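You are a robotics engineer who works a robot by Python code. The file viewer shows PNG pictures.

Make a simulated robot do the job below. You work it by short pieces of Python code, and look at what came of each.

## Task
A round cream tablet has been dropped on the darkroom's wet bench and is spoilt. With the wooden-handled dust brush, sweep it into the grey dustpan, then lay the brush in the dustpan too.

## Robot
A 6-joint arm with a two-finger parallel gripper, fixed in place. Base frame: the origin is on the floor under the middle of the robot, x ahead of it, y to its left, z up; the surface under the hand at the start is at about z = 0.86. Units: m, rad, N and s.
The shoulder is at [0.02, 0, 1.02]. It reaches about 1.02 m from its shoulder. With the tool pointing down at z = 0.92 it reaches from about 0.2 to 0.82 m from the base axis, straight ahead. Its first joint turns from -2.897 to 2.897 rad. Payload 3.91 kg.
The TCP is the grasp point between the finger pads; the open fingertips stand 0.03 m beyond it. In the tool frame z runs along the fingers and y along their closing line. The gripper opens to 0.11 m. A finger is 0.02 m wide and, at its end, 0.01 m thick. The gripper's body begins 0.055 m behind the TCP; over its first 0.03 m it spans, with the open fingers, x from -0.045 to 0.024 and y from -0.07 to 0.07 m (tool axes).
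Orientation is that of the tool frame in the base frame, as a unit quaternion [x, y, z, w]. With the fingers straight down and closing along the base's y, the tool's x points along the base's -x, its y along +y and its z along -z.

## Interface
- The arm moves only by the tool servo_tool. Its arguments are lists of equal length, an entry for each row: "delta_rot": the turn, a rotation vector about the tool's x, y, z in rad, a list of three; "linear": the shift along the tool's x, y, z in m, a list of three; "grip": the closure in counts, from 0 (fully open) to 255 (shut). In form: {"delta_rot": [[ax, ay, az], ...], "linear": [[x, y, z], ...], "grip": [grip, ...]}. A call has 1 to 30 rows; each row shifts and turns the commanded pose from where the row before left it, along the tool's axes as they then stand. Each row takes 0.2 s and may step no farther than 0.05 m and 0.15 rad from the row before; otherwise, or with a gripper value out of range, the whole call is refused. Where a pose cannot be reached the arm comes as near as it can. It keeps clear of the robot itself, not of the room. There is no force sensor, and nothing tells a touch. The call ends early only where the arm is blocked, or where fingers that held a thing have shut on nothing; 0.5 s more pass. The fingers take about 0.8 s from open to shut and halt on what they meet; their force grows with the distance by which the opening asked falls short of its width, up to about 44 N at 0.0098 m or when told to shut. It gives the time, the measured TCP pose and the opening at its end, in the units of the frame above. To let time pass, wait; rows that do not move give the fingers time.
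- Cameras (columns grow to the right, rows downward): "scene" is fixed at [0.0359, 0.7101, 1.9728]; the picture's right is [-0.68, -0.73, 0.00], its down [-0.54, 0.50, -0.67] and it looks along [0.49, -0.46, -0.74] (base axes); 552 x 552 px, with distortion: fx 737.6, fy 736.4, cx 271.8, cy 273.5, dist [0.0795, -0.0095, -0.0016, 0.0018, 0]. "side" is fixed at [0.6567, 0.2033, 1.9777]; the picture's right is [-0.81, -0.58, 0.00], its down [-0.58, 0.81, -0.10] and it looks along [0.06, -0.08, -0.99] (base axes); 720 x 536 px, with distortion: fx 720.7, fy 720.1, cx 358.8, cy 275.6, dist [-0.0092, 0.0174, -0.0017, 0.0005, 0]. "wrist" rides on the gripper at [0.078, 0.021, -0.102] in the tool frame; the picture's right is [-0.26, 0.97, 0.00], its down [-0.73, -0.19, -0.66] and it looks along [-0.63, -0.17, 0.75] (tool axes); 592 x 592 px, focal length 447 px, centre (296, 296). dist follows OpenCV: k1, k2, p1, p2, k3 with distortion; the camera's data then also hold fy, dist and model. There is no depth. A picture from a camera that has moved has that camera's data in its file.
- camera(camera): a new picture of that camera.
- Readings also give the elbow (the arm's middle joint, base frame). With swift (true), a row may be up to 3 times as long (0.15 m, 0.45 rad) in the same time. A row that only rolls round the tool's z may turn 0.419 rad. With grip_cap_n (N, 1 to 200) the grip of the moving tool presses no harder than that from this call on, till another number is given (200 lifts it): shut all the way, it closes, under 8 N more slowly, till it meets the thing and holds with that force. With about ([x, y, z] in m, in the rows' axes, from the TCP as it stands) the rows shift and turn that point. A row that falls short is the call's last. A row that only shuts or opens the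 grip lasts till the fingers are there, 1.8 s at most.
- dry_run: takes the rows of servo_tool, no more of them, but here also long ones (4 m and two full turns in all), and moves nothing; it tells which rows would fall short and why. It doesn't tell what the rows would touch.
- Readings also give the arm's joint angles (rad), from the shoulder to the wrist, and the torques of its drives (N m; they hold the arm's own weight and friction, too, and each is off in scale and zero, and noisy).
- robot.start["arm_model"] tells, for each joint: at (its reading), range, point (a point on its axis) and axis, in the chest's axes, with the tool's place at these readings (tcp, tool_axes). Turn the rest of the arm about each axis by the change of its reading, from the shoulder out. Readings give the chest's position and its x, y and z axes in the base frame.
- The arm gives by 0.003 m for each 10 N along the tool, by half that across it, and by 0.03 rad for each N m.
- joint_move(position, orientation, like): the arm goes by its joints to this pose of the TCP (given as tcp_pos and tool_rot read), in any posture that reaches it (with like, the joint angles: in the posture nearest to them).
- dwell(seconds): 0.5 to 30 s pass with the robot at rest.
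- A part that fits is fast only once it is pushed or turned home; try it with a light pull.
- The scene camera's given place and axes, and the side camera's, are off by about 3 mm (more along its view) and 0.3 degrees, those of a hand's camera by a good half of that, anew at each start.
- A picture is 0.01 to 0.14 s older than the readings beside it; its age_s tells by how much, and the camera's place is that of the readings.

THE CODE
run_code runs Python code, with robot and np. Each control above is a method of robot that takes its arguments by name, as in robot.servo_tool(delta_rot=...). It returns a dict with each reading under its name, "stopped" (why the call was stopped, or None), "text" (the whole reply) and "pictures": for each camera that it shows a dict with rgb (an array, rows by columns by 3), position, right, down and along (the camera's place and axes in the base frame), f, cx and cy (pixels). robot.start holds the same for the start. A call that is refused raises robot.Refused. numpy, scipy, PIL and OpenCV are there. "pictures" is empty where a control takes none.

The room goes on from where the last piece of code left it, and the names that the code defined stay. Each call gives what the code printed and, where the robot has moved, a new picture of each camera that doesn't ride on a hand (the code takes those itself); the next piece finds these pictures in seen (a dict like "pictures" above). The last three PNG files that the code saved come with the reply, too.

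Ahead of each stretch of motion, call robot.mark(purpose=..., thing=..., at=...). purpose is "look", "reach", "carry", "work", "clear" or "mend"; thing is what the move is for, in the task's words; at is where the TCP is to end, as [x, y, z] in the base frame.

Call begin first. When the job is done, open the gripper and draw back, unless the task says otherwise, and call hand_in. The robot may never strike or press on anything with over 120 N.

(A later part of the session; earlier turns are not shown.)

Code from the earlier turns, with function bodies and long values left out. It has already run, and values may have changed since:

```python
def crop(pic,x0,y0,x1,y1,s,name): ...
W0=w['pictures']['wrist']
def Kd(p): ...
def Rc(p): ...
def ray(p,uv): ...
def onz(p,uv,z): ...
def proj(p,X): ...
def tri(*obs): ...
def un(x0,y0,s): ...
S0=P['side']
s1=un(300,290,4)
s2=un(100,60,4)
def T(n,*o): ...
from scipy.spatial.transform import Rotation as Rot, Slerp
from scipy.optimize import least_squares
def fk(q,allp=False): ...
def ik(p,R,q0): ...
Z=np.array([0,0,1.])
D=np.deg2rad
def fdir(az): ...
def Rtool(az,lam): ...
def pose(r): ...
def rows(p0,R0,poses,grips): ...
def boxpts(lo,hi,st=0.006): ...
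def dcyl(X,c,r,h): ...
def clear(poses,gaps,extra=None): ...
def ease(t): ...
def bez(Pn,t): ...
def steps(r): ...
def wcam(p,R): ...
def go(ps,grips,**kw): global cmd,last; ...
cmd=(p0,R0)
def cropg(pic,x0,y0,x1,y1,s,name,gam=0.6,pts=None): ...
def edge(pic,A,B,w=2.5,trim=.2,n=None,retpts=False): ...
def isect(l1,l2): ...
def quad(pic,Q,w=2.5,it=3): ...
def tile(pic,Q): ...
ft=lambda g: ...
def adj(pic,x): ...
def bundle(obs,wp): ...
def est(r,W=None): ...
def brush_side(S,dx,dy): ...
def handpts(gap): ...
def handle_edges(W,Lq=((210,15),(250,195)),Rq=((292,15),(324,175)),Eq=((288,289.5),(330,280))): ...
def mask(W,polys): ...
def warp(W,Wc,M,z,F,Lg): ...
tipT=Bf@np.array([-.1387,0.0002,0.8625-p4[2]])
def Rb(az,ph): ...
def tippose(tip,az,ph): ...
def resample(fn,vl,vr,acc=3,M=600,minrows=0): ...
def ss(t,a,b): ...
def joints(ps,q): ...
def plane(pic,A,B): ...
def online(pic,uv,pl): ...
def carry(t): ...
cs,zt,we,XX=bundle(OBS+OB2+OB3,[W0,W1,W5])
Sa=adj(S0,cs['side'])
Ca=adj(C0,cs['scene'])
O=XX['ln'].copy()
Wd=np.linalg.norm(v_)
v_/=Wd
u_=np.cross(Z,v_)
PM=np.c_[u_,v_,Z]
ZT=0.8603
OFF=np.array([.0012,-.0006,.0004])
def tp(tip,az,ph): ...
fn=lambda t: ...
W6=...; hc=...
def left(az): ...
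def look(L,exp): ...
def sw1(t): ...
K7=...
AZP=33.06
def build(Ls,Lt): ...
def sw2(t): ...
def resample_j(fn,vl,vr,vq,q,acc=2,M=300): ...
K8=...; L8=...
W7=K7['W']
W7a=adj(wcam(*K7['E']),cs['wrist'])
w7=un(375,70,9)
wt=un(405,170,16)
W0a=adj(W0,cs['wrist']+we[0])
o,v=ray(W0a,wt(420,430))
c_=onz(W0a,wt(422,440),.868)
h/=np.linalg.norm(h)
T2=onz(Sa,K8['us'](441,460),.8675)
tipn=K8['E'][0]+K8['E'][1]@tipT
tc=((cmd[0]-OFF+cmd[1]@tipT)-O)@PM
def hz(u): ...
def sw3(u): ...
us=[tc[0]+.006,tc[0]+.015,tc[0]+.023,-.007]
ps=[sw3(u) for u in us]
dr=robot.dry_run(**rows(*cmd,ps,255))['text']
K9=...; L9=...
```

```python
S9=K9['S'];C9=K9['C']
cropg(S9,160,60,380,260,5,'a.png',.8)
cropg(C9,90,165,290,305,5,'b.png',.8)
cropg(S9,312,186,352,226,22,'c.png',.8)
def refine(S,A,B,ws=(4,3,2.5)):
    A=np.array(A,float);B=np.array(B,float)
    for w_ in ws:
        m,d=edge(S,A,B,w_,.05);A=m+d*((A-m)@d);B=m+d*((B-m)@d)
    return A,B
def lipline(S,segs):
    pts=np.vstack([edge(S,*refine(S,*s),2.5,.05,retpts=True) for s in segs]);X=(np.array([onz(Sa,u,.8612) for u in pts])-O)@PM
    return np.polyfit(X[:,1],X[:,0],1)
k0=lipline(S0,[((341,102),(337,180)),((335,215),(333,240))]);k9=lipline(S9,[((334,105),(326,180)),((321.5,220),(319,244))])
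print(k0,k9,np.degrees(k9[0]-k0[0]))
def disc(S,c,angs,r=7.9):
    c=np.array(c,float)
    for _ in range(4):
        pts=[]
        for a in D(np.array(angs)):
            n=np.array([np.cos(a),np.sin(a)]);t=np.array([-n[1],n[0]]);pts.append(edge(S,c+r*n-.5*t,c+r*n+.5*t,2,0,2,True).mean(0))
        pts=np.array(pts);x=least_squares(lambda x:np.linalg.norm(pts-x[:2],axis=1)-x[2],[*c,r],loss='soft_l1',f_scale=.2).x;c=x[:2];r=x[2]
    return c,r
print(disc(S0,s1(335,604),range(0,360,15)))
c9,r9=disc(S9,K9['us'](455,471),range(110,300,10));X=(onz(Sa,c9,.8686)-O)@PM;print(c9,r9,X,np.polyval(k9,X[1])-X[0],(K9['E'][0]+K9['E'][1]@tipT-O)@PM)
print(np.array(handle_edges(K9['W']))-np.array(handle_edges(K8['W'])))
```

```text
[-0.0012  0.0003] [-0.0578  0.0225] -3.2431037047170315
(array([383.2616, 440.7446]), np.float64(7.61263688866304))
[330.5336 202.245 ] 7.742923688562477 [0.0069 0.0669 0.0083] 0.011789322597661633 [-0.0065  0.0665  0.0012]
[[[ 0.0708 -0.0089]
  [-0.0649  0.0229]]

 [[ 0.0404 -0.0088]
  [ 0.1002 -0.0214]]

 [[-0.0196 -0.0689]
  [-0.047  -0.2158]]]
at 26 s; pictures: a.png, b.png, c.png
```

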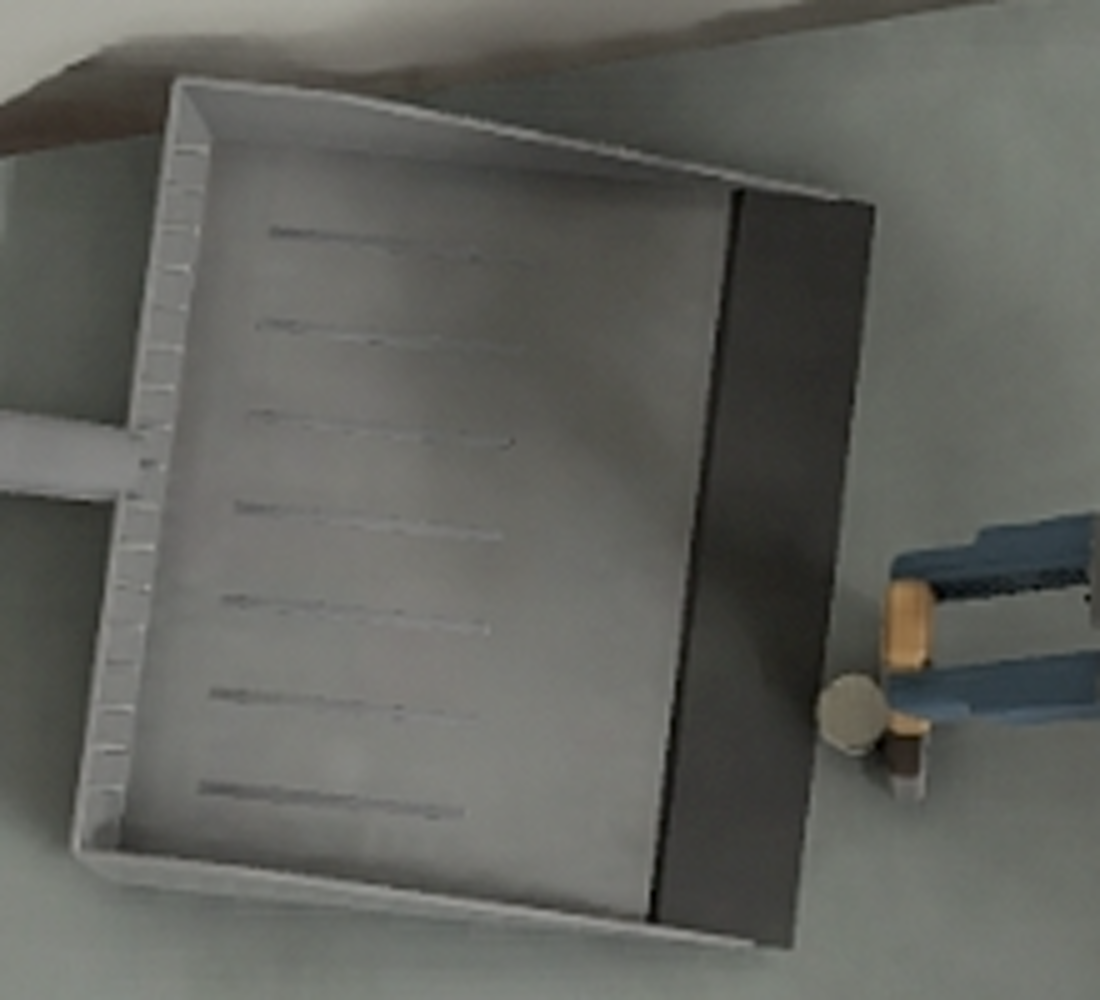

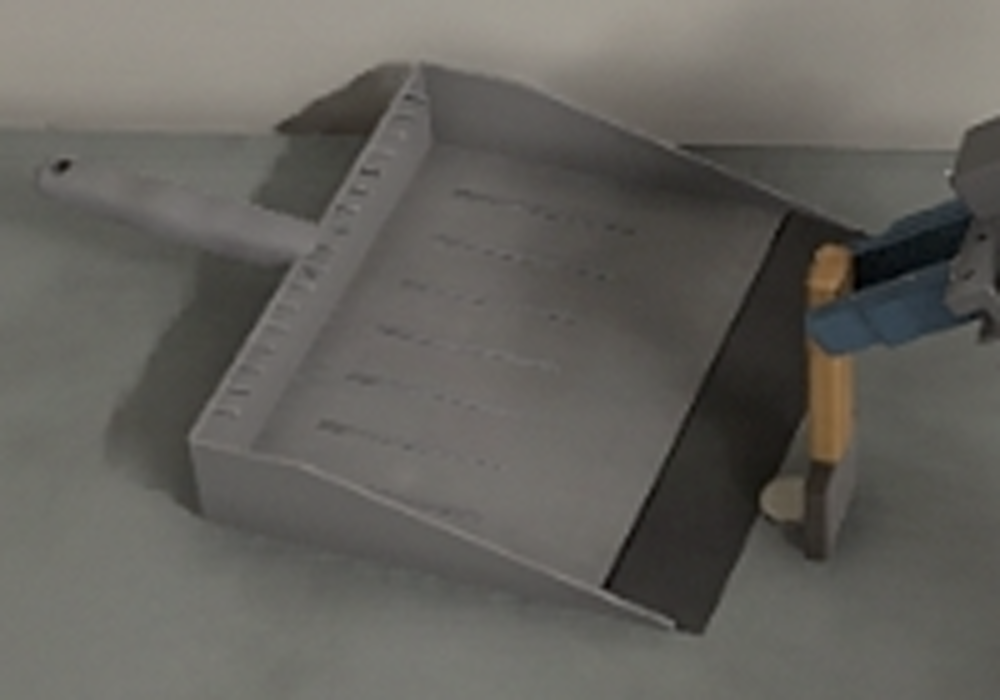

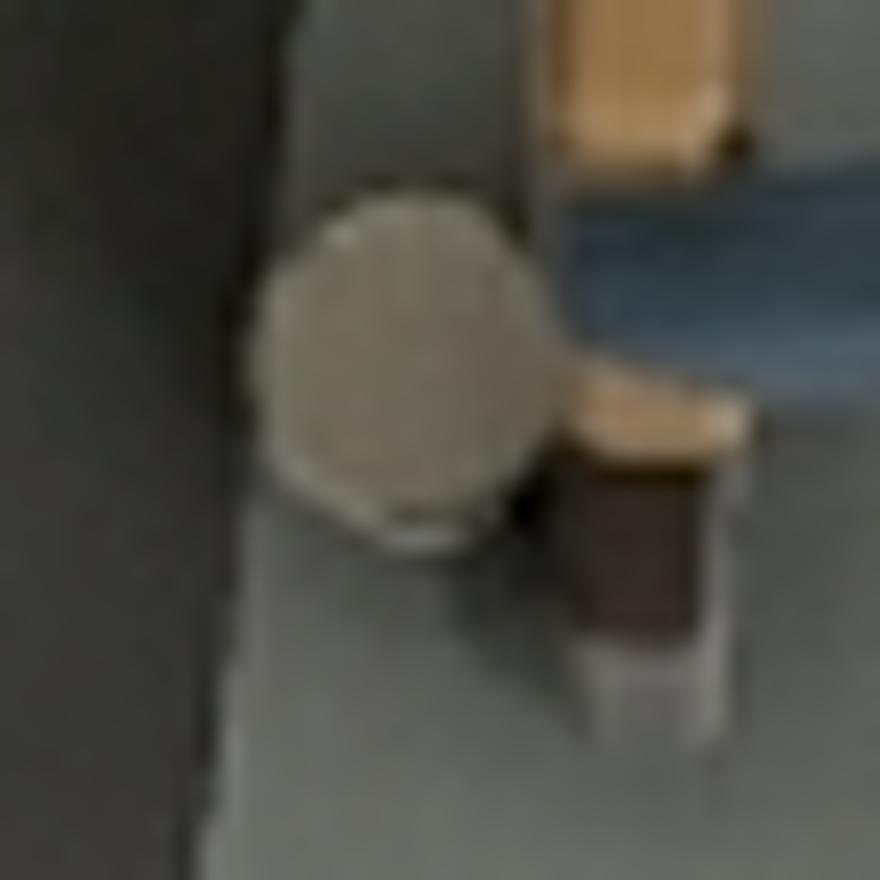

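```python
from scipy.optimize import nnls
import time
def sat(A,B):
    best=None
    for Pq,Q,sg in((A,B,1),(B,A,-1)):
        E=np.roll(Pq,-1,0)-Pq;Nn=np.c_[E[:,1],-E[:,0]];Nn/=np.linalg.norm(Nn,axis=1)[:,None]
        d=Q@Nn.T-(Pq*Nn).sum(1);s=d.min(0);i=s.argmax()
        if s[i]>0: return None
        if best is None or s[i]>best[0]: best=(s[i],sg*Nn[i],Pq[i],E[i],Q,d[:,i],Nn[i])
    s,n,p_,e,Q,d,nn=best;j=d.argmin();L=np.linalg.norm(e);t=np.clip((Q[j]-p_)@e/L,0,L)
    return s,n,p_+e/L*t+nn*s/2
def sim2(pr,xs,zs,phi,gap):
    dt,tau,d0,d1,imp,mt,ml,mb,step,m,M=pr;r=.012;h=.004;I=m*(r*r/4+h*h/3)
    Mi=np.array([1/m,1/m,1/I,1/M,1/M]);q=np.array([-r-gap,h-1e-5,0,0,-1e-5]);v=np.zeros(5)
    C=np.array([[-r,-h],[r,-h],[r,h],[-r,h]]);Lp=np.array([[0,0],[.043,0],[.043,.008],[0,step]])
    a_=np.array([np.cos(D(phi)),np.sin(D(phi))]);b_=np.array([-a_[1],a_[0]]);Bp=np.array([0*a_,.045*a_,.045*a_+.01*b_,.01*b_]);Bp[:,1]-=Bp[:,1].min()
    for k in range(len(xs)-1):
        c,s=np.cos(q[2]),np.sin(q[2]);Tq=C@np.array([[c,s],[-s,c]])+q[:2];vb=np.array([xs[k+1]-xs[k],zs[k+1]-zs[k]])/dt
        cons=[(p[1],np.array([0,1.]),p,mt,0) for p in Tq if p[1]<0]
        if q[4]<0: cons.append((q[4],np.array([0,1.]),None,mt,3))
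        x=sat(Lp+q[3:],Tq)
        if x: cons.append((*x,ml,1))
        x=sat(Bp+[xs[k],zs[k]],Tq)
        if x: cons.append((*x,mb,2))
        a0=np.array([0,-9.81,0,0,-9.81])
        if cons:
            n_=len(cons);J=np.zeros((2*n_,5));ar=np.zeros(2*n_);Rg_=np.zeros(2*n_);E=np.zeros((2*n_,2*n_))
            for i,(ds,n,p,mu,ty) in enumerate(cons):
                Fm=np.array([n,[-n[1],n[0]]]);sl_=slice(2*i,2*i+2)
                if ty==3: J[sl_,3:]=Fm;iw=1/M/4
                else:
                    rr=p-q[:2];J[sl_,:2]=Fm;J[sl_,2]=Fm@[-rr[1],rr[0]];iw=1/m
                    if ty==1: J[sl_,3:]=-Fm
                vr=J[sl_]@v-(Fm@vb if ty==2 else 0);y=min(1,-ds/.001);y=2*y*y if y<.5 else 1-2*(1-y)**2;d=d0+(d1-d0)*y
                ar[sl_]=-2/(d1*tau)*vr;ar[2*i]-=d/(d1*tau)**2*ds;Rg_[sl_]=(1-d)/d*iw*np.array([1,1/imp]);E[sl_,sl_]=[[1,1],[mu,-mu]]
            H=E.T@((J*Mi)@J.T+np.diag(Rg_))@E;g=E.T@(ar-J@a0);U=np.linalg.cholesky(H)
            a0=a0+Mi*(J.T@(E@nnls(U.T,np.linalg.solve(U,g))[0]))
        v=v+dt*a0;q=q+dt*v
    return q[0]+r-q[3],q[3],q[1]
def stroke(dt,x0,x1,T,z0=.0015,z1=.0015):
    t=np.arange(0,T+.3,dt)-np.random.rand()*dt;s=np.clip(t/T,0,1)
    for w_ in(.1,.12): n=int(w_/dt);s=np.convolve(np.r_[np.zeros(n-1),s],np.ones(n)/n,'valid')
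    return x0+(x1-x0)*s,z0+(z1-z0)*s
rng=np.random.default_rng(0);PR=[];t0=time.time();n=0
while len(PR)<40 and time.time()-t0<40:
    pr=(rng.choice([.001,.002,.002]),rng.choice([.004,.005,.008,.01,.02]),*[(.9,.95),(.95,.99),(.98,.995)][rng.integers(3)],rng.choice([1,10,10]),rng.uniform(.25,.9),rng.uniform(.3,1),rng.uniform(.4,1),rng.uniform(.0001,.001),rng.uniform(.004,.008),rng.uniform(.08,.2));n+=1
    o,pn,_=sim2(pr,*stroke(pr[0],-.028,-.008,.45),91,.003)
    if o<.0005 and pn>.013: PR.append(pr)
print(n,len(PR),time.time()-t0);print(np.array(PR)[:,[1,3,8]].T)
```

```text
77 40 7.424745798110962
[[0.01   0.01   0.004  0.004  0.008  0.005  0.008  0.004  0.004  0.005
  0.004  0.008  0.004  0.005  0.01   0.005  0.008  0.008  0.004  0.004
  0.004  0.008  0.004  0.01   0.008  0.004  0.005  0.004  0.008  0.005
  0.008  0.005  0.008  0.004  0.005  0.008  0.01   0.005  0.004  0.004 ]
 [0.99   0.995  0.99   0.99   0.995  0.995  0.99   0.95   0.99   0.99
  0.995  0.95   0.95   0.99   0.995  0.995  0.99   0.995  0.95   0.99
  0.99   0.995  0.95   0.95   0.995  0.95   0.99   0.995  0.99   0.95
  0.95   0.995  0.99   0.99   0.99   0.99   0.995  0.995  0.99   0.99  ]
 [0.0009 0.0007 0.0009 0.0002 0.0003 0.0002 0.001  0.0009 0.0003 0.0008
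  0.0006 0.0008 0.0002 0.0004 0.0006 0.0006 0.0008 0.0008 0.0006 0.0008
  0.0005 0.0005 0.0006 0.001  0.0009 0.0003 0.001  0.0006 0.0007 0.0004
  0.0005 0.0007 0.0009 0.001  0.0008 0.0004 0.0009 0.0003 0.0006 0.0005]]
at 26 s; pictures: none, as the robot has not moved
```

```python
def trial(name,back,fol,T,phi,gap,**kw):
    R_=np.array([sim2(pr,*stroke(pr[0],-.024-back,-.024+fol,T,**kw),phi,gap) for pr in PR]);ok=R_[:,0]>.002
    print(name,'ok',ok.mean(),'pan ok',R_[ok,1].mean().round(4) if ok.any() else None,'pan fail',R_[~ok,1].max().round(4) if (~ok).any() else None,flush=True);return ok
t0=time.time()
for a in [('0.25 nogap',.075,.025,.4,95,0),('0.25 gap',.075,.025,.4,95,.04),('swift.1 nogap',.075,.025,.2,95,0),('swift.1 gap',.075,.025,.2,95,.04),('swift.145 nogap',.12,.025,.2,95,0),('swift.145 gap',.12,.025,.2,95,.04),
  ('swift.1 nogap 80',.075,.025,.2,80,0),('swift.1 gap 80',.075,.025,.2,80,.04),('swift.1 nogap 105',.075,.025,.2,105,0),('swift.1 gap.01',.075,.025,.2,95,.01),('swift.1 gap.07',.075,.025,.2,95,.07)]:
    if time.time()-t0<50: trial(*a)
```

```text
0.25 nogap ok 0.825 pan ok 0.0011 pan fail 0.0249
0.25 gap ok 0.725 pan ok 0.0009 pan fail 0.0249
swift.1 nogap ok 1.0 pan ok 0.0009 pan fail None
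swift.1 gap ok 0.95 pan ok 0.001 pan fail 0.0453
swift.145 nogap ok 1.0 pan ok 0.0011 pan fail None
swift.145 gap ok 0.975 pan ok 0.0 pan fail 0.0577
swift.1 nogap 80 ok 0.95 pan ok 0.0012 pan fail 0.0567
swift.1 gap 80 ok 0.9 pan ok 0.0007 pan fail 0.0537
swift.1 nogap 105 ok 1.0 pan ok 0.0011 pan fail None
swift.1 gap.01 ok 1.0 pan ok 0.0004 pan fail None
swift.1 gap.07 ok 0.95 pan ok 0.0004 pan fail 0.0495
at 26 s; pictures: none, as the robot has not moved
```

```python
for back,fol,phi in((.075,.022,95),(.05,.022,95),(.06,.02,97),(.035,.02,95)):
    R_=np.array([sim2(pr,*stroke(pr[0],-.024-back,-.024+fol,.2,.002,.002),phi,0) for pr in PR+PR]);print(back,fol,phi,(R_[:,0]>.002).mean(),np.percentile(R_,[0,10,50,90,100],axis=0).T)
s9=un(160,60,5)
ln9=onz(Sa,s9(792,949),.8616);lf9=onz(Sa,s9(876,205),.8614);print(ln9,lf9,np.linalg.norm(ln9-lf9))
AZ9=AZP-3.25;u9=fdir(AZ9);v9=-left(AZ9);O9=ln9.copy();O9[2]=ZT;PM9=np.c_[u9,v9,Z]
T9=onz(Sa,c9,.8686);t9=(T9-O9)@PM9;print(t9)
tc=((cmd[0]-OFF+cmd[1]@tipT)-O9)@PM9;print(tc)
PHS=96
def st(u,z=.0028): return tp(O9+PM9@[u,t9[1],z],AZ9,PHS)
q9=np.array(L9['joint angles'])
J=joints([st(u) for u in(-.094,-.048,-.002)],q9);print(J)
for wts in((.75,.25,0),(.5,.4,.1),(.25,.5,.25),(.4,.2,.4),(.1,.4,.5),(.1,.2,.7),(0,.25,.75)):
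    p,R=fk(np.array(wts)@J[:,:7]);print((p-OFF+R@tipT-O9)@PM9)
```

```text
0.075 0.022 95 1.0 [[0.0175 0.0197 0.0221 0.0447 0.1025]
 [0.     0.     0.     0.0029 0.0096]
 [0.0035 0.0058 0.0061 0.0088 0.0125]]
0.05 0.022 95 0.975 [[-0.0061  0.0178  0.0218  0.0273  0.0914]
 [ 0.      0.      0.0003  0.0043  0.032 ]
 [ 0.004   0.0058  0.006   0.0066  0.0118]]
0.06 0.02 97 0.9875 [[-0.0062  0.0151  0.0198  0.0299  0.0774]
 [ 0.      0.      0.0001  0.0049  0.0316]
 [ 0.004   0.0056  0.0059  0.0074  0.0093]]
0.035 0.02 95 0.8625 [[-0.0022  0.0001  0.0196  0.021   0.0245]
 [ 0.      0.      0.0005  0.0198  0.0222]
 [ 0.004   0.004   0.0059  0.006   0.0066]]
[0.7996 0.1141 0.8616] [ 0.9198 -0.0957  0.8614] 0.2417979255697813
[-0.0118  0.0753  0.0083]
[-0.0256  0.0762  0.001 ]
[[ 0.1995  0.707   0.      1.4993  1.5723  0.6162 -1.9712  0.    ]
 [ 0.1481  0.7722  0.      1.3795  1.5196  0.5752 -1.872   0.    ]
 [ 0.1025  0.8435  0.      1.2463  1.439   0.5422 -1.749   0.    ]]
[-0.0826  0.0757  0.0027]
[-0.0666  0.0761  0.0026]
[-0.0482  0.0762  0.0026]
[-0.0483  0.0768  0.0025]
[-0.0297  0.0761  0.0026]
[-0.0205  0.0761  0.0026]
[-0.0135  0.0756  0.0027]
at 26 s; pictures: none, as the robot has not moved
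```

```python
c0=cmd;pb,Rbk=st(-.094);sl=Slerp([0,1],Rot.from_matrix([c0[1],Rbk]));ta=c0[0]+c0[1]@tipT;tb=pb+Rbk@tipT
ps=[]
for t in(.15,.5,.85,1):
    R=sl(t).as_matrix();ps.append((ta+(tb-ta)*t+.003*np.sin(np.pi*t)*Z-R@tipT,R))
dr=robot.dry_run(**rows(*cmd,ps+[st(-.002)],255))['text'];print(dr)
if 'every row' in dr:
    robot.mark(purpose='mend',thing='round cream tablet',at=pb.tolist())
    La=go(ps,255);Ea=est(La);print((Ea[0]+Ea[1]@tipT-O9)@PM9)
    robot.mark(purpose='work',thing='round cream tablet',at=st(-.002)[0].tolist())
    L10=go([st(-.002)],255,swift=True);K10=look(L10,O9+PM9@[.011,t9[1],.002])
```

```text
every row is in reach
time: 26.8
tcp_pos: [0.7178, -0.0189, 0.998]
tool_rot: [-0.224, 0.831, 0.133, 0.491]
finger_gap: 0.0227
joint angles: [0.197, 0.709, 0.0, 1.499, 1.576, 0.618, -1.979]
joint torques: [-0.14, -33.53, 0.43, -11.11, 0.77, 0.33, 0.01]
elbow: [0.2647, -0.0484, 1.357]
joints allow a turn about the tool's z of: [4.887, -1.047]
chest position: [0.0001, 0.0, 1.0203]
chest axes: [[1.0, 0.0, 0.0], [0.0, 1.0, 0.0], [0.0, 0.0, 1.0]]
stopped None err [-0.001   0.0016 -0.0004] [-0.0009 -0.0025  0.0074]
[[ 0.7178 -0.0189  0.998 ]
 [ 0.719  -0.0185  0.9976]]
[-0.0925  0.0747  0.0027]
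time: 27.5
tcp_pos: [0.8011, 0.0311, 0.9976]
tool_rot: [-0.222, 0.832, 0.132, 0.491]
finger_gap: 0.0227
joint angles: [0.093, 0.848, 0.0, 1.241, 1.443, 0.534, -1.749]
joint torques: [0.74, -38.81, 0.39, -10.3, 0.82, 0.04, -0.06]
elbow: [0.3153, -0.0289, 1.32]
joints allow a turn about the tool's z of: [4.712, -1.222]
chest position: [0.0001, 0.0, 1.0203]
chest axes: [[1.0, -0.0001, 0.0], [0.0001, 1.0, 0.0], [0.0, 0.0, 1.0]]
stopped None err [ 0.0025  0.0059 -0.0008] [-0.0008 -0.0014  0.0026]
[[0.8011 0.0311 0.9976]
 [0.8008 0.031  0.9975]
 [0.8008 0.0323 0.9976]]
tip [0.839  0.0534 0.8627] want [0.8353 0.0478 0.8631]
at 27 s; pictures: scene, side, a.png, b.png, c.png
```

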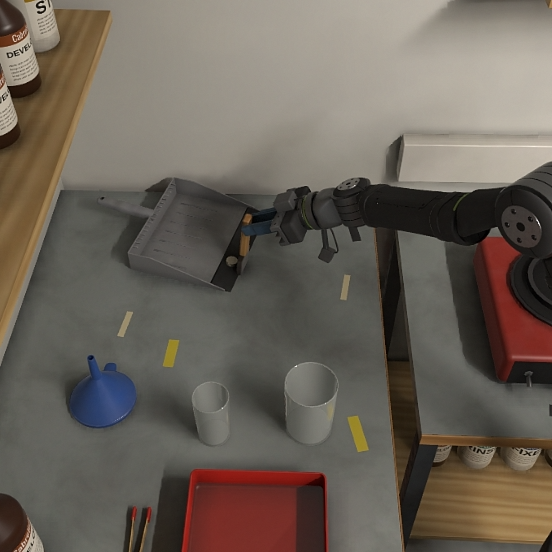

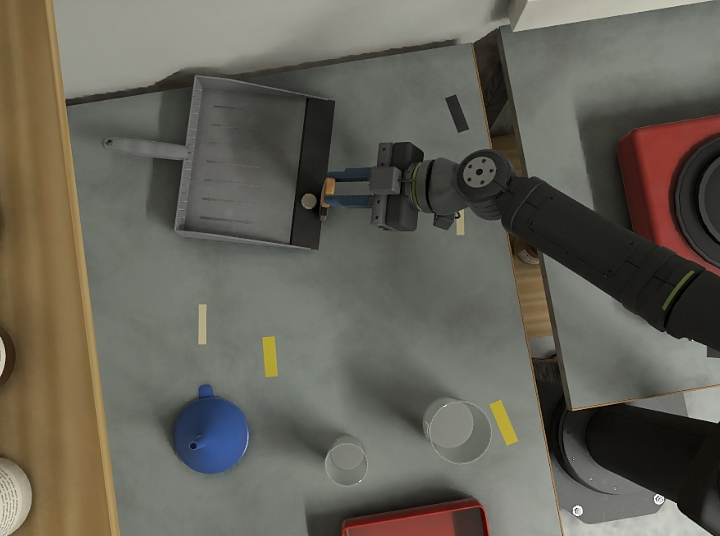

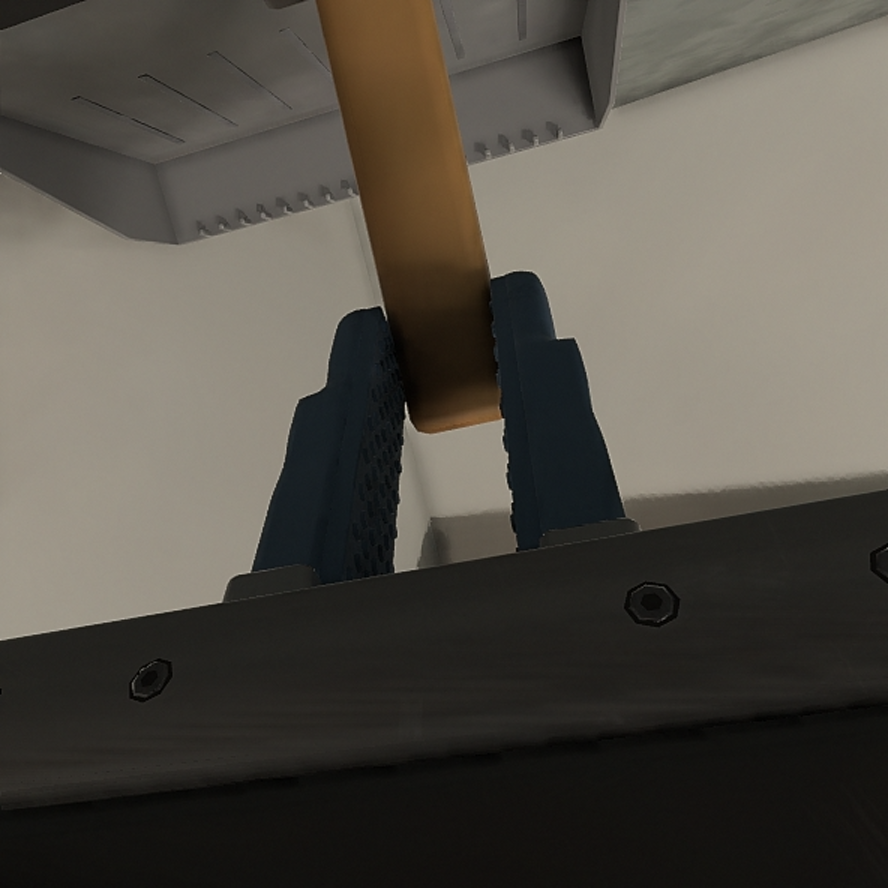

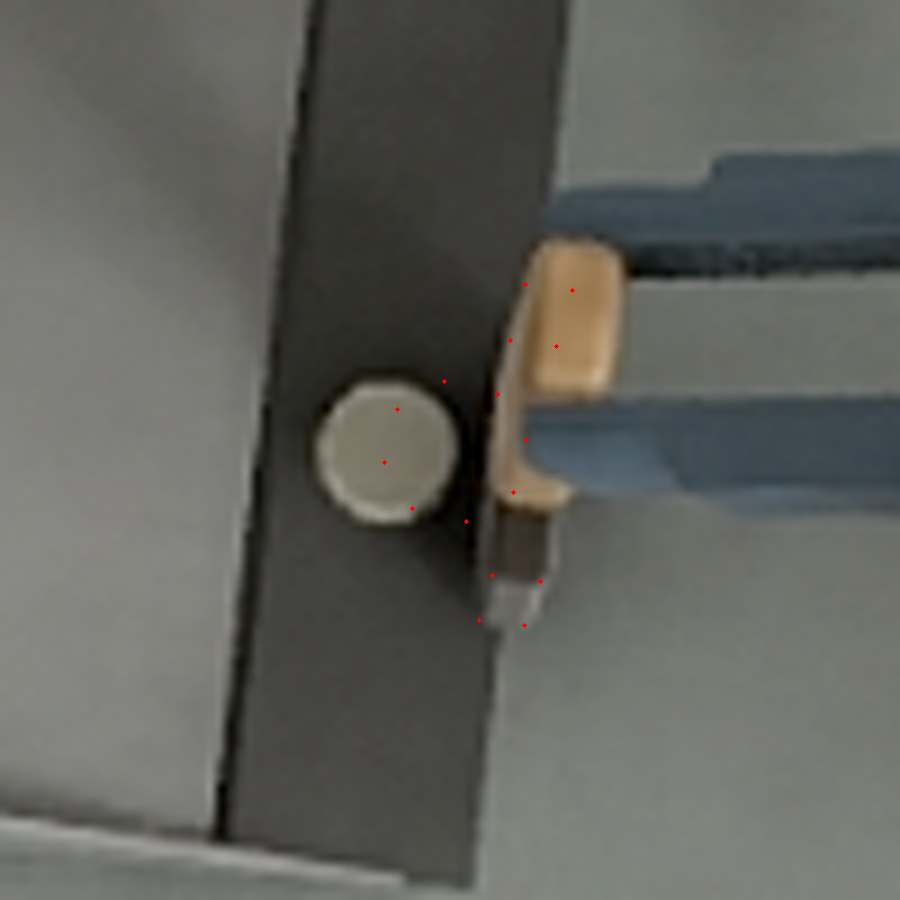

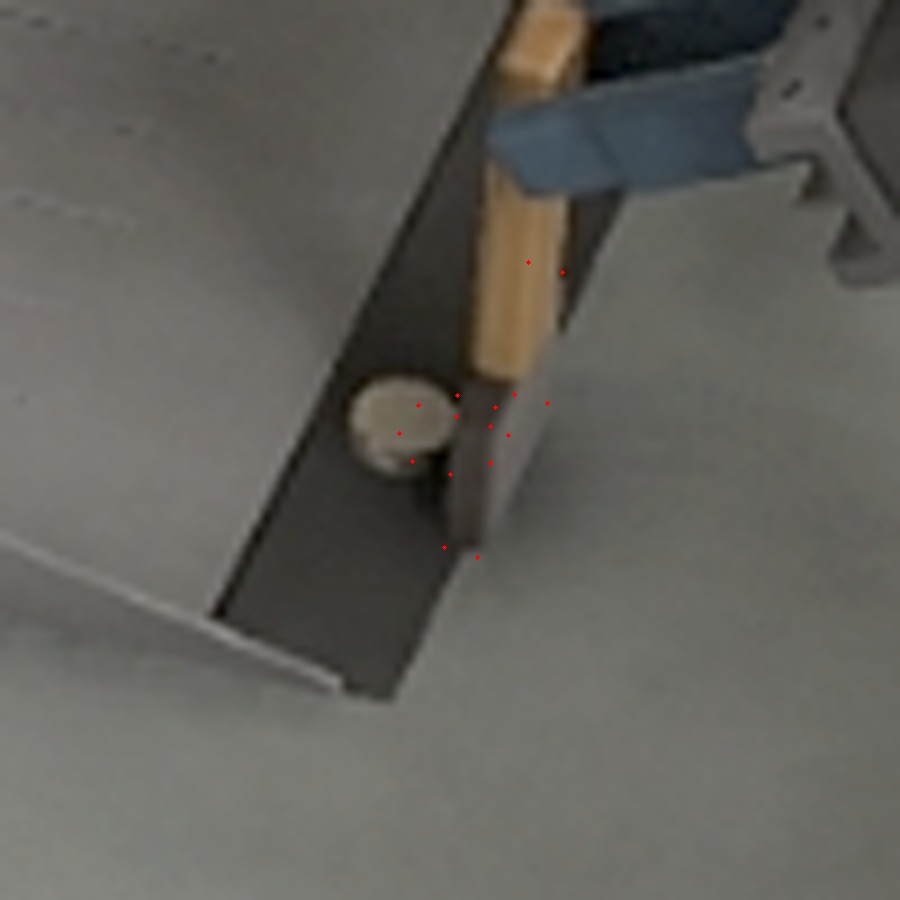

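```python
k10=lipline(K10['S'],[((334,105),(327,168)),((321,226),(319,244))]);print('lip',k9,k10)
t10=(onz(Sa,K10['us'](387,450),.873)-O9)@PM9;print(t10)
def hz(u): return np.interp(u,[-.002,.004,.040,.052,.072,.2],[.0028,.0045,.0104,.0104,.0078,.0074])
def sw4(u): return tp(O9+PM9@[u,t9[1]+.002*ss(u,-.002,.02),hz(u)],AZ9,96-11*ss(u,-.01,.055)+11*ss(-.002,-.01,.055))
us=[.004,.014,.027,.040,.053,.067,.083,.099,.113,.122,.126]
ps=[sw4(u) for u in us];print(steps(rows(*cmd,ps,255)));J=joints([cmd]+ps,np.array(L10['joint angles']));print(J[:,3:7])
mid=[fk((a_[:7]+2*b_[:7]+c_[:7])/4) for a_,b_,c_ in zip(J,J[1:],J[2:])];print(np.array([(p-OFF+R@tipT-O9)@PM9 for p,R in mid]).T)
dr=robot.dry_run(**rows(*cmd,ps,255))['text'];print(dr)
if 'every row' in dr and np.abs(np.diff(J,axis=0)).max()<.22:
    robot.mark(purpose='work',thing='round cream tablet',at=ps[-1][0].tolist())
    L11=go(ps,255);K11=look(L11,O9+PM9@[.139,t10[1],.005])
    print('lip',lipline(K11['S'],[((334,105),(330,140)),((321,230),(319,244))]))
```

```text
lip [-0.0578  0.0225] [-0.0576  0.0225]
[0.0224 0.0734 0.0127]
(np.float64(0.021189231689935896), np.float64(0.05660980592539613))
[[ 1.2463  1.439   0.5422 -1.749 ]
 [ 1.2136  1.3741  0.5367 -1.6775]
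 [ 1.1454  1.2281  0.535  -1.5212]
 [ 1.0424  1.0124  0.5557 -1.2923]
 [ 0.9353  0.8335  0.599  -1.1011]
 [ 0.85    0.7393  0.6344 -0.9961]
 [ 0.7886  0.7078  0.6481 -0.9539]
 [ 0.7126  0.6705  0.6685 -0.9037]
 [ 0.6283  0.6321  0.6943 -0.8518]
 [ 0.5463  0.5982  0.7216 -0.8055]
 [ 0.4879  0.5762  0.7421 -0.775 ]
 [ 0.4602  0.5663  0.7522 -0.7612]]
[[0.0051 0.0152 0.0278 0.0407 0.0535 0.0677 0.0833 0.0988 0.112  0.1208]
 [0.0755 0.0756 0.0758 0.0766 0.0772 0.0774 0.0774 0.0774 0.0773 0.0773]
 [0.0044 0.0061 0.0082 0.0099 0.0099 0.0088 0.008  0.0078 0.0077 0.0077]]
every row is in reach
at 27 s; pictures: scene, side
```

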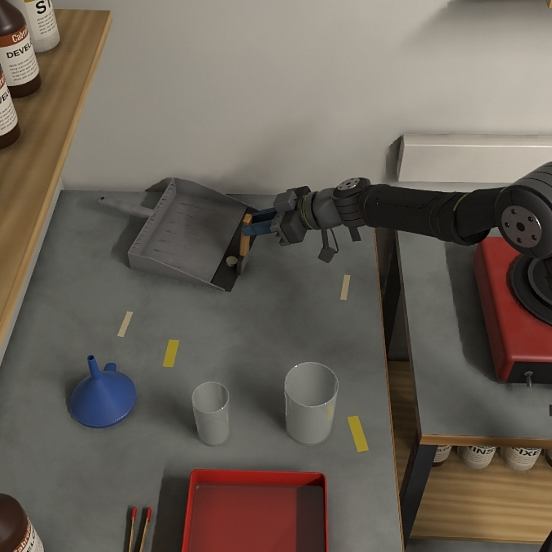

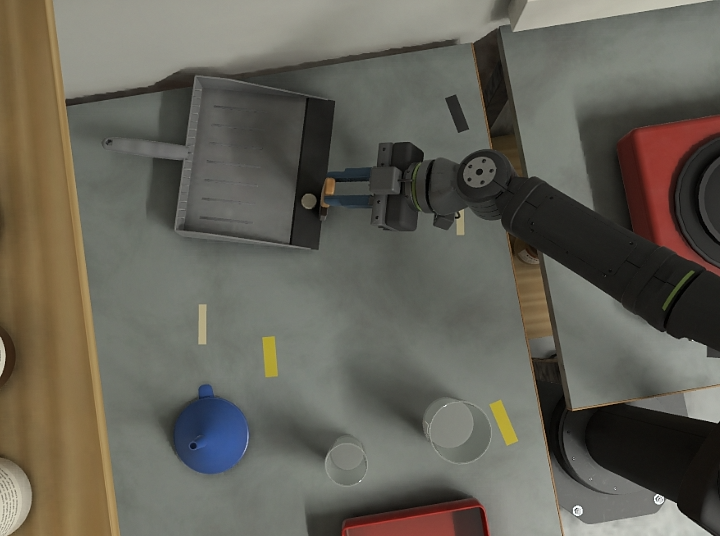

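```python
def hz(u): return np.interp(u,[-.002,.004,.038,.055,.072,.2],[.0028,.0045,.0106,.0106,.008,.0074])
def sw4(u): return tp(O9+PM9@[u,t9[1]+.001*ss(u,-.002,.02),hz(u)],AZ9,np.interp(u,[-.002,.066,.126],[96,88,86]))
ps=[sw4(u) for u in(.004,.014,.026,.038,.050,.060,.066)]
robot.mark(purpose='work',thing='round cream tablet',at=sw4(.126)[0].tolist())
L11=go(ps,255);K11=look(L11,O9+PM9@[.079,t10[1],.005])
print('lip',lipline(K11['S'],[((334,105),(330,140)),((321,230),(319,244))]))
```

```text
time: 29.3
tcp_pos: [0.8751, 0.0692, 1.0094]
tool_rot: [-0.231, 0.863, 0.117, 0.434]
finger_gap: 0.0227
joint angles: [0.019, 1.0, 0.0, 0.855, 0.827, 0.599, -1.077]
joint torques: [-0.56, -45.66, 0.38, -13.18, 0.82, -0.37, 0.04]
elbow: [0.3535, -0.006, 1.2708]
joints allow a turn about the tool's z of: [4.014, -1.92]
chest position: [0.0001, 0.0, 1.0203]
chest axes: [[1.0, 0.0, 0.0], [0.0, 1.0, 0.0], [0.0, 0.0, 1.0]]
stopped None err [0.0004 0.0015 0.0001] [ 0.0017 -0.006   0.0044]
[[0.8751 0.0692 1.0094]
 [0.8749 0.0688 1.009 ]
 [0.8737 0.07   1.0094]]
tip [0.8964 0.0819 0.8697] want [0.8948 0.0807 0.8692]
lip [-0.0537  0.0227]
at 29 s; pictures: scene, side, a.png, b.png, c.png
```

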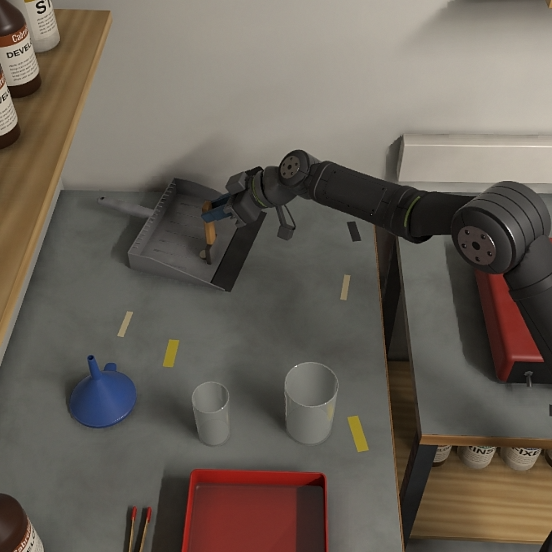

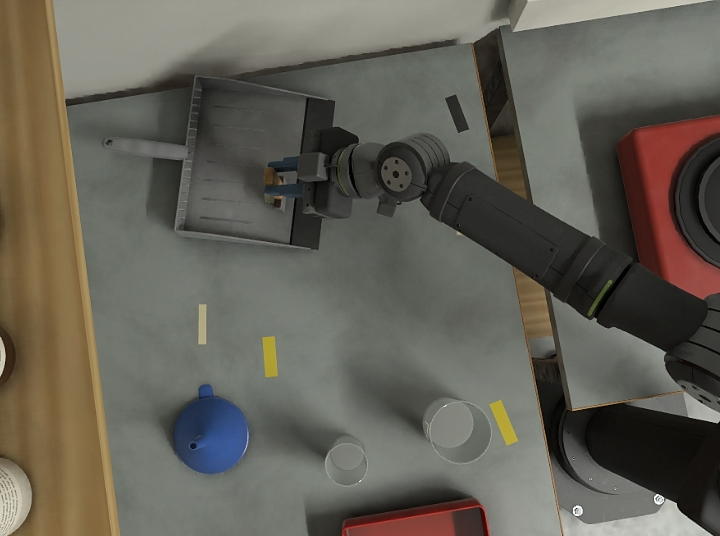

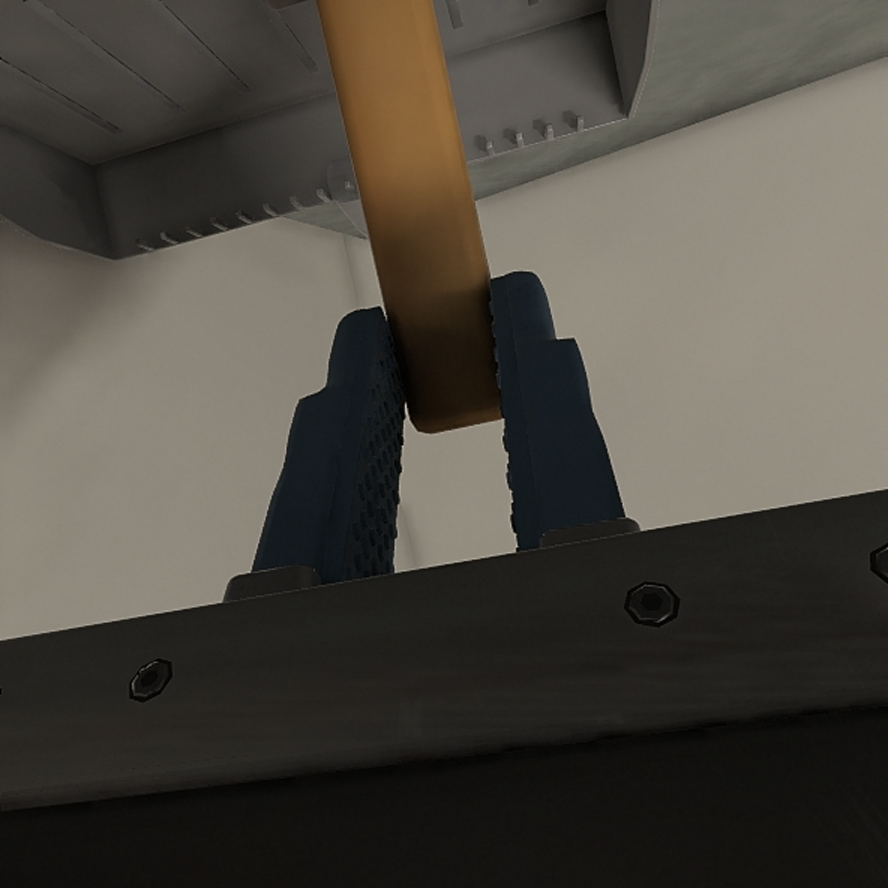

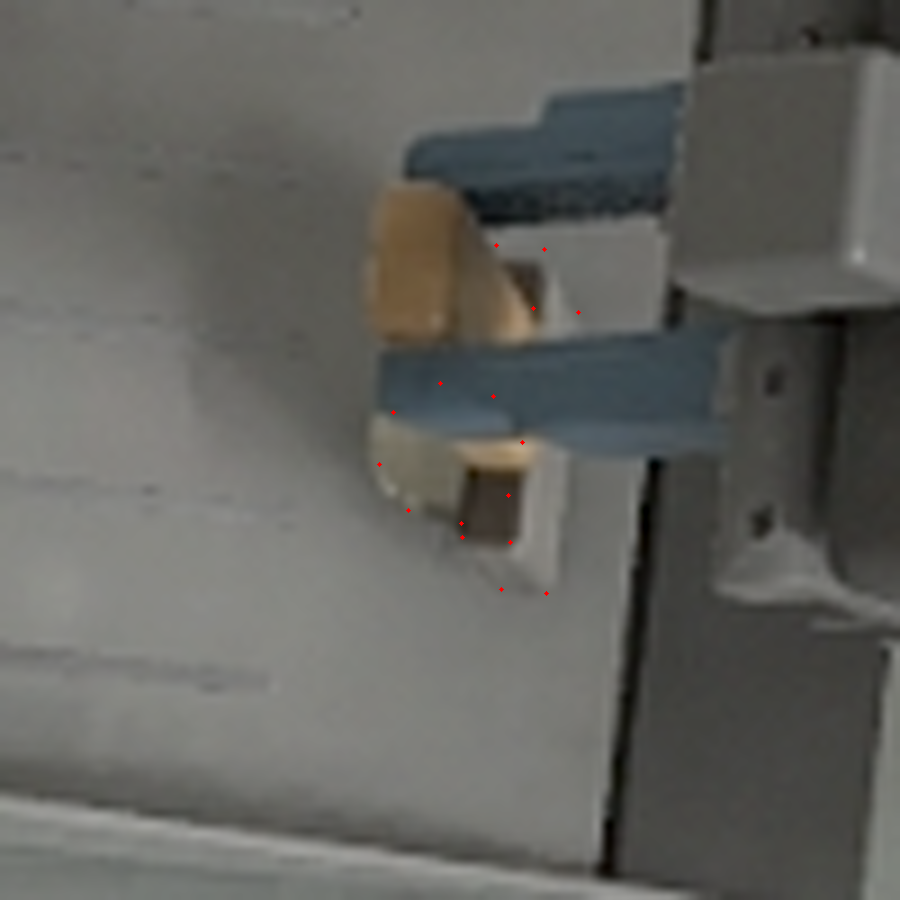

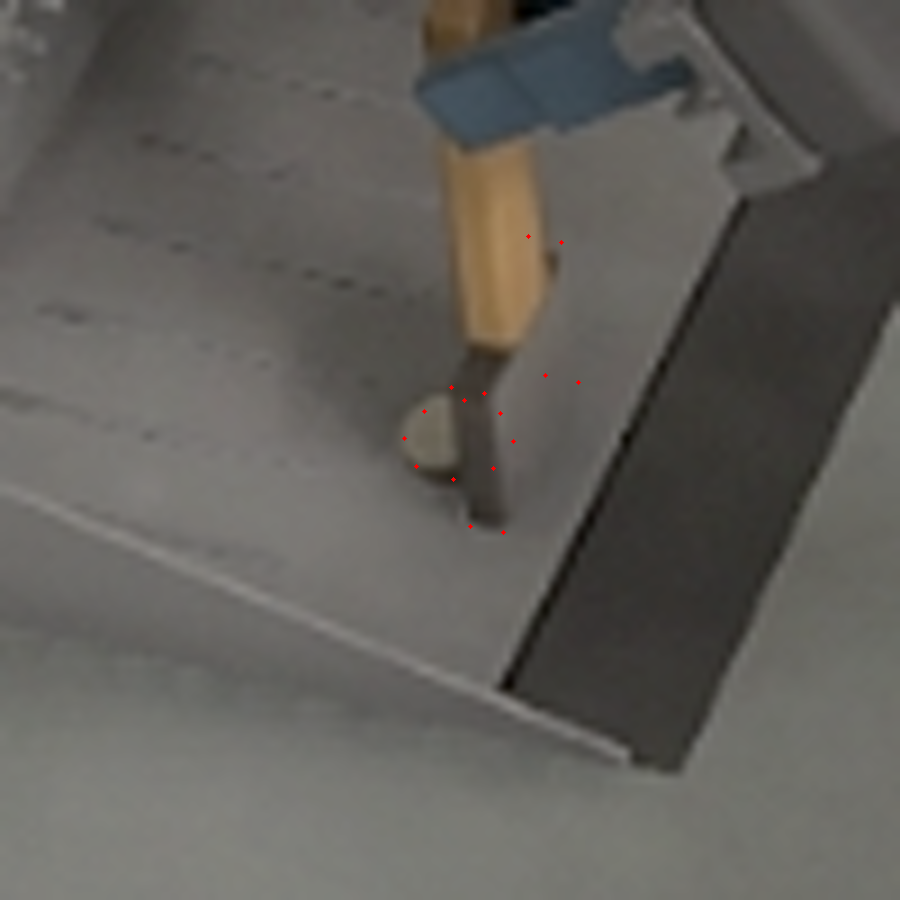

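```python
def sw5(u): return tp(O9+PM9@[u,t9[1]+.001+.004*np.clip((u-.066)/.05,0,1),hz(u)],AZ9-3*ss(u,.066,.085),np.interp(u,[.066,.128],[88,87]))
ps=[sw5(u) for u in(.074,.089,.105,.120,.128)]
dr=robot.dry_run(**rows(*cmd,ps,255))['text'];print(dr)
if 'every row' in dr:
    robot.mark(purpose='work',thing='round cream tablet',at=ps[-1][0].tolist())
    L12=go(ps,255);K12=look(L12,O9+PM9@[.142,.077,.005])
    print('lip',lipline(K12['S'],[((334,103),(332,120)),((321,230),(319,244))]))
```

```text
every row is in reach
time: 30.7
tcp_pos: [0.9303, 0.0992, 1.0076]
tool_rot: [-0.209, 0.873, 0.102, 0.429]
finger_gap: 0.0227
joint angles: [-0.033, 1.162, 0.0, 0.538, 0.574, 0.66, -0.752]
joint torques: [-0.34, -50.06, 0.47, -13.35, 0.7, -0.57, -0.08]
elbow: [0.394, 0.0127, 1.2165]
joints allow a turn about the tool's z of: [3.665, -2.269]
chest position: [0.0001, 0.0, 1.0203]
chest axes: [[1.0, 0.0, 0.0], [0.0, 1.0, 0.0], [0.0, 0.0, 1.0]]
stopped None err [-0.0018  0.0019 -0.0009] [-0.0018 -0.0058  0.0023]
[[0.9303 0.0992 1.0076]
 [0.9306 0.0983 1.008 ]
 [0.9297 0.0995 1.01  ]]
tip [0.9506 0.1088 0.8686] want [0.9506 0.108  0.868 ]
lip [-0.0574  0.0225]
at 31 s; pictures: scene, side, a.png, b.png, c.png
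```

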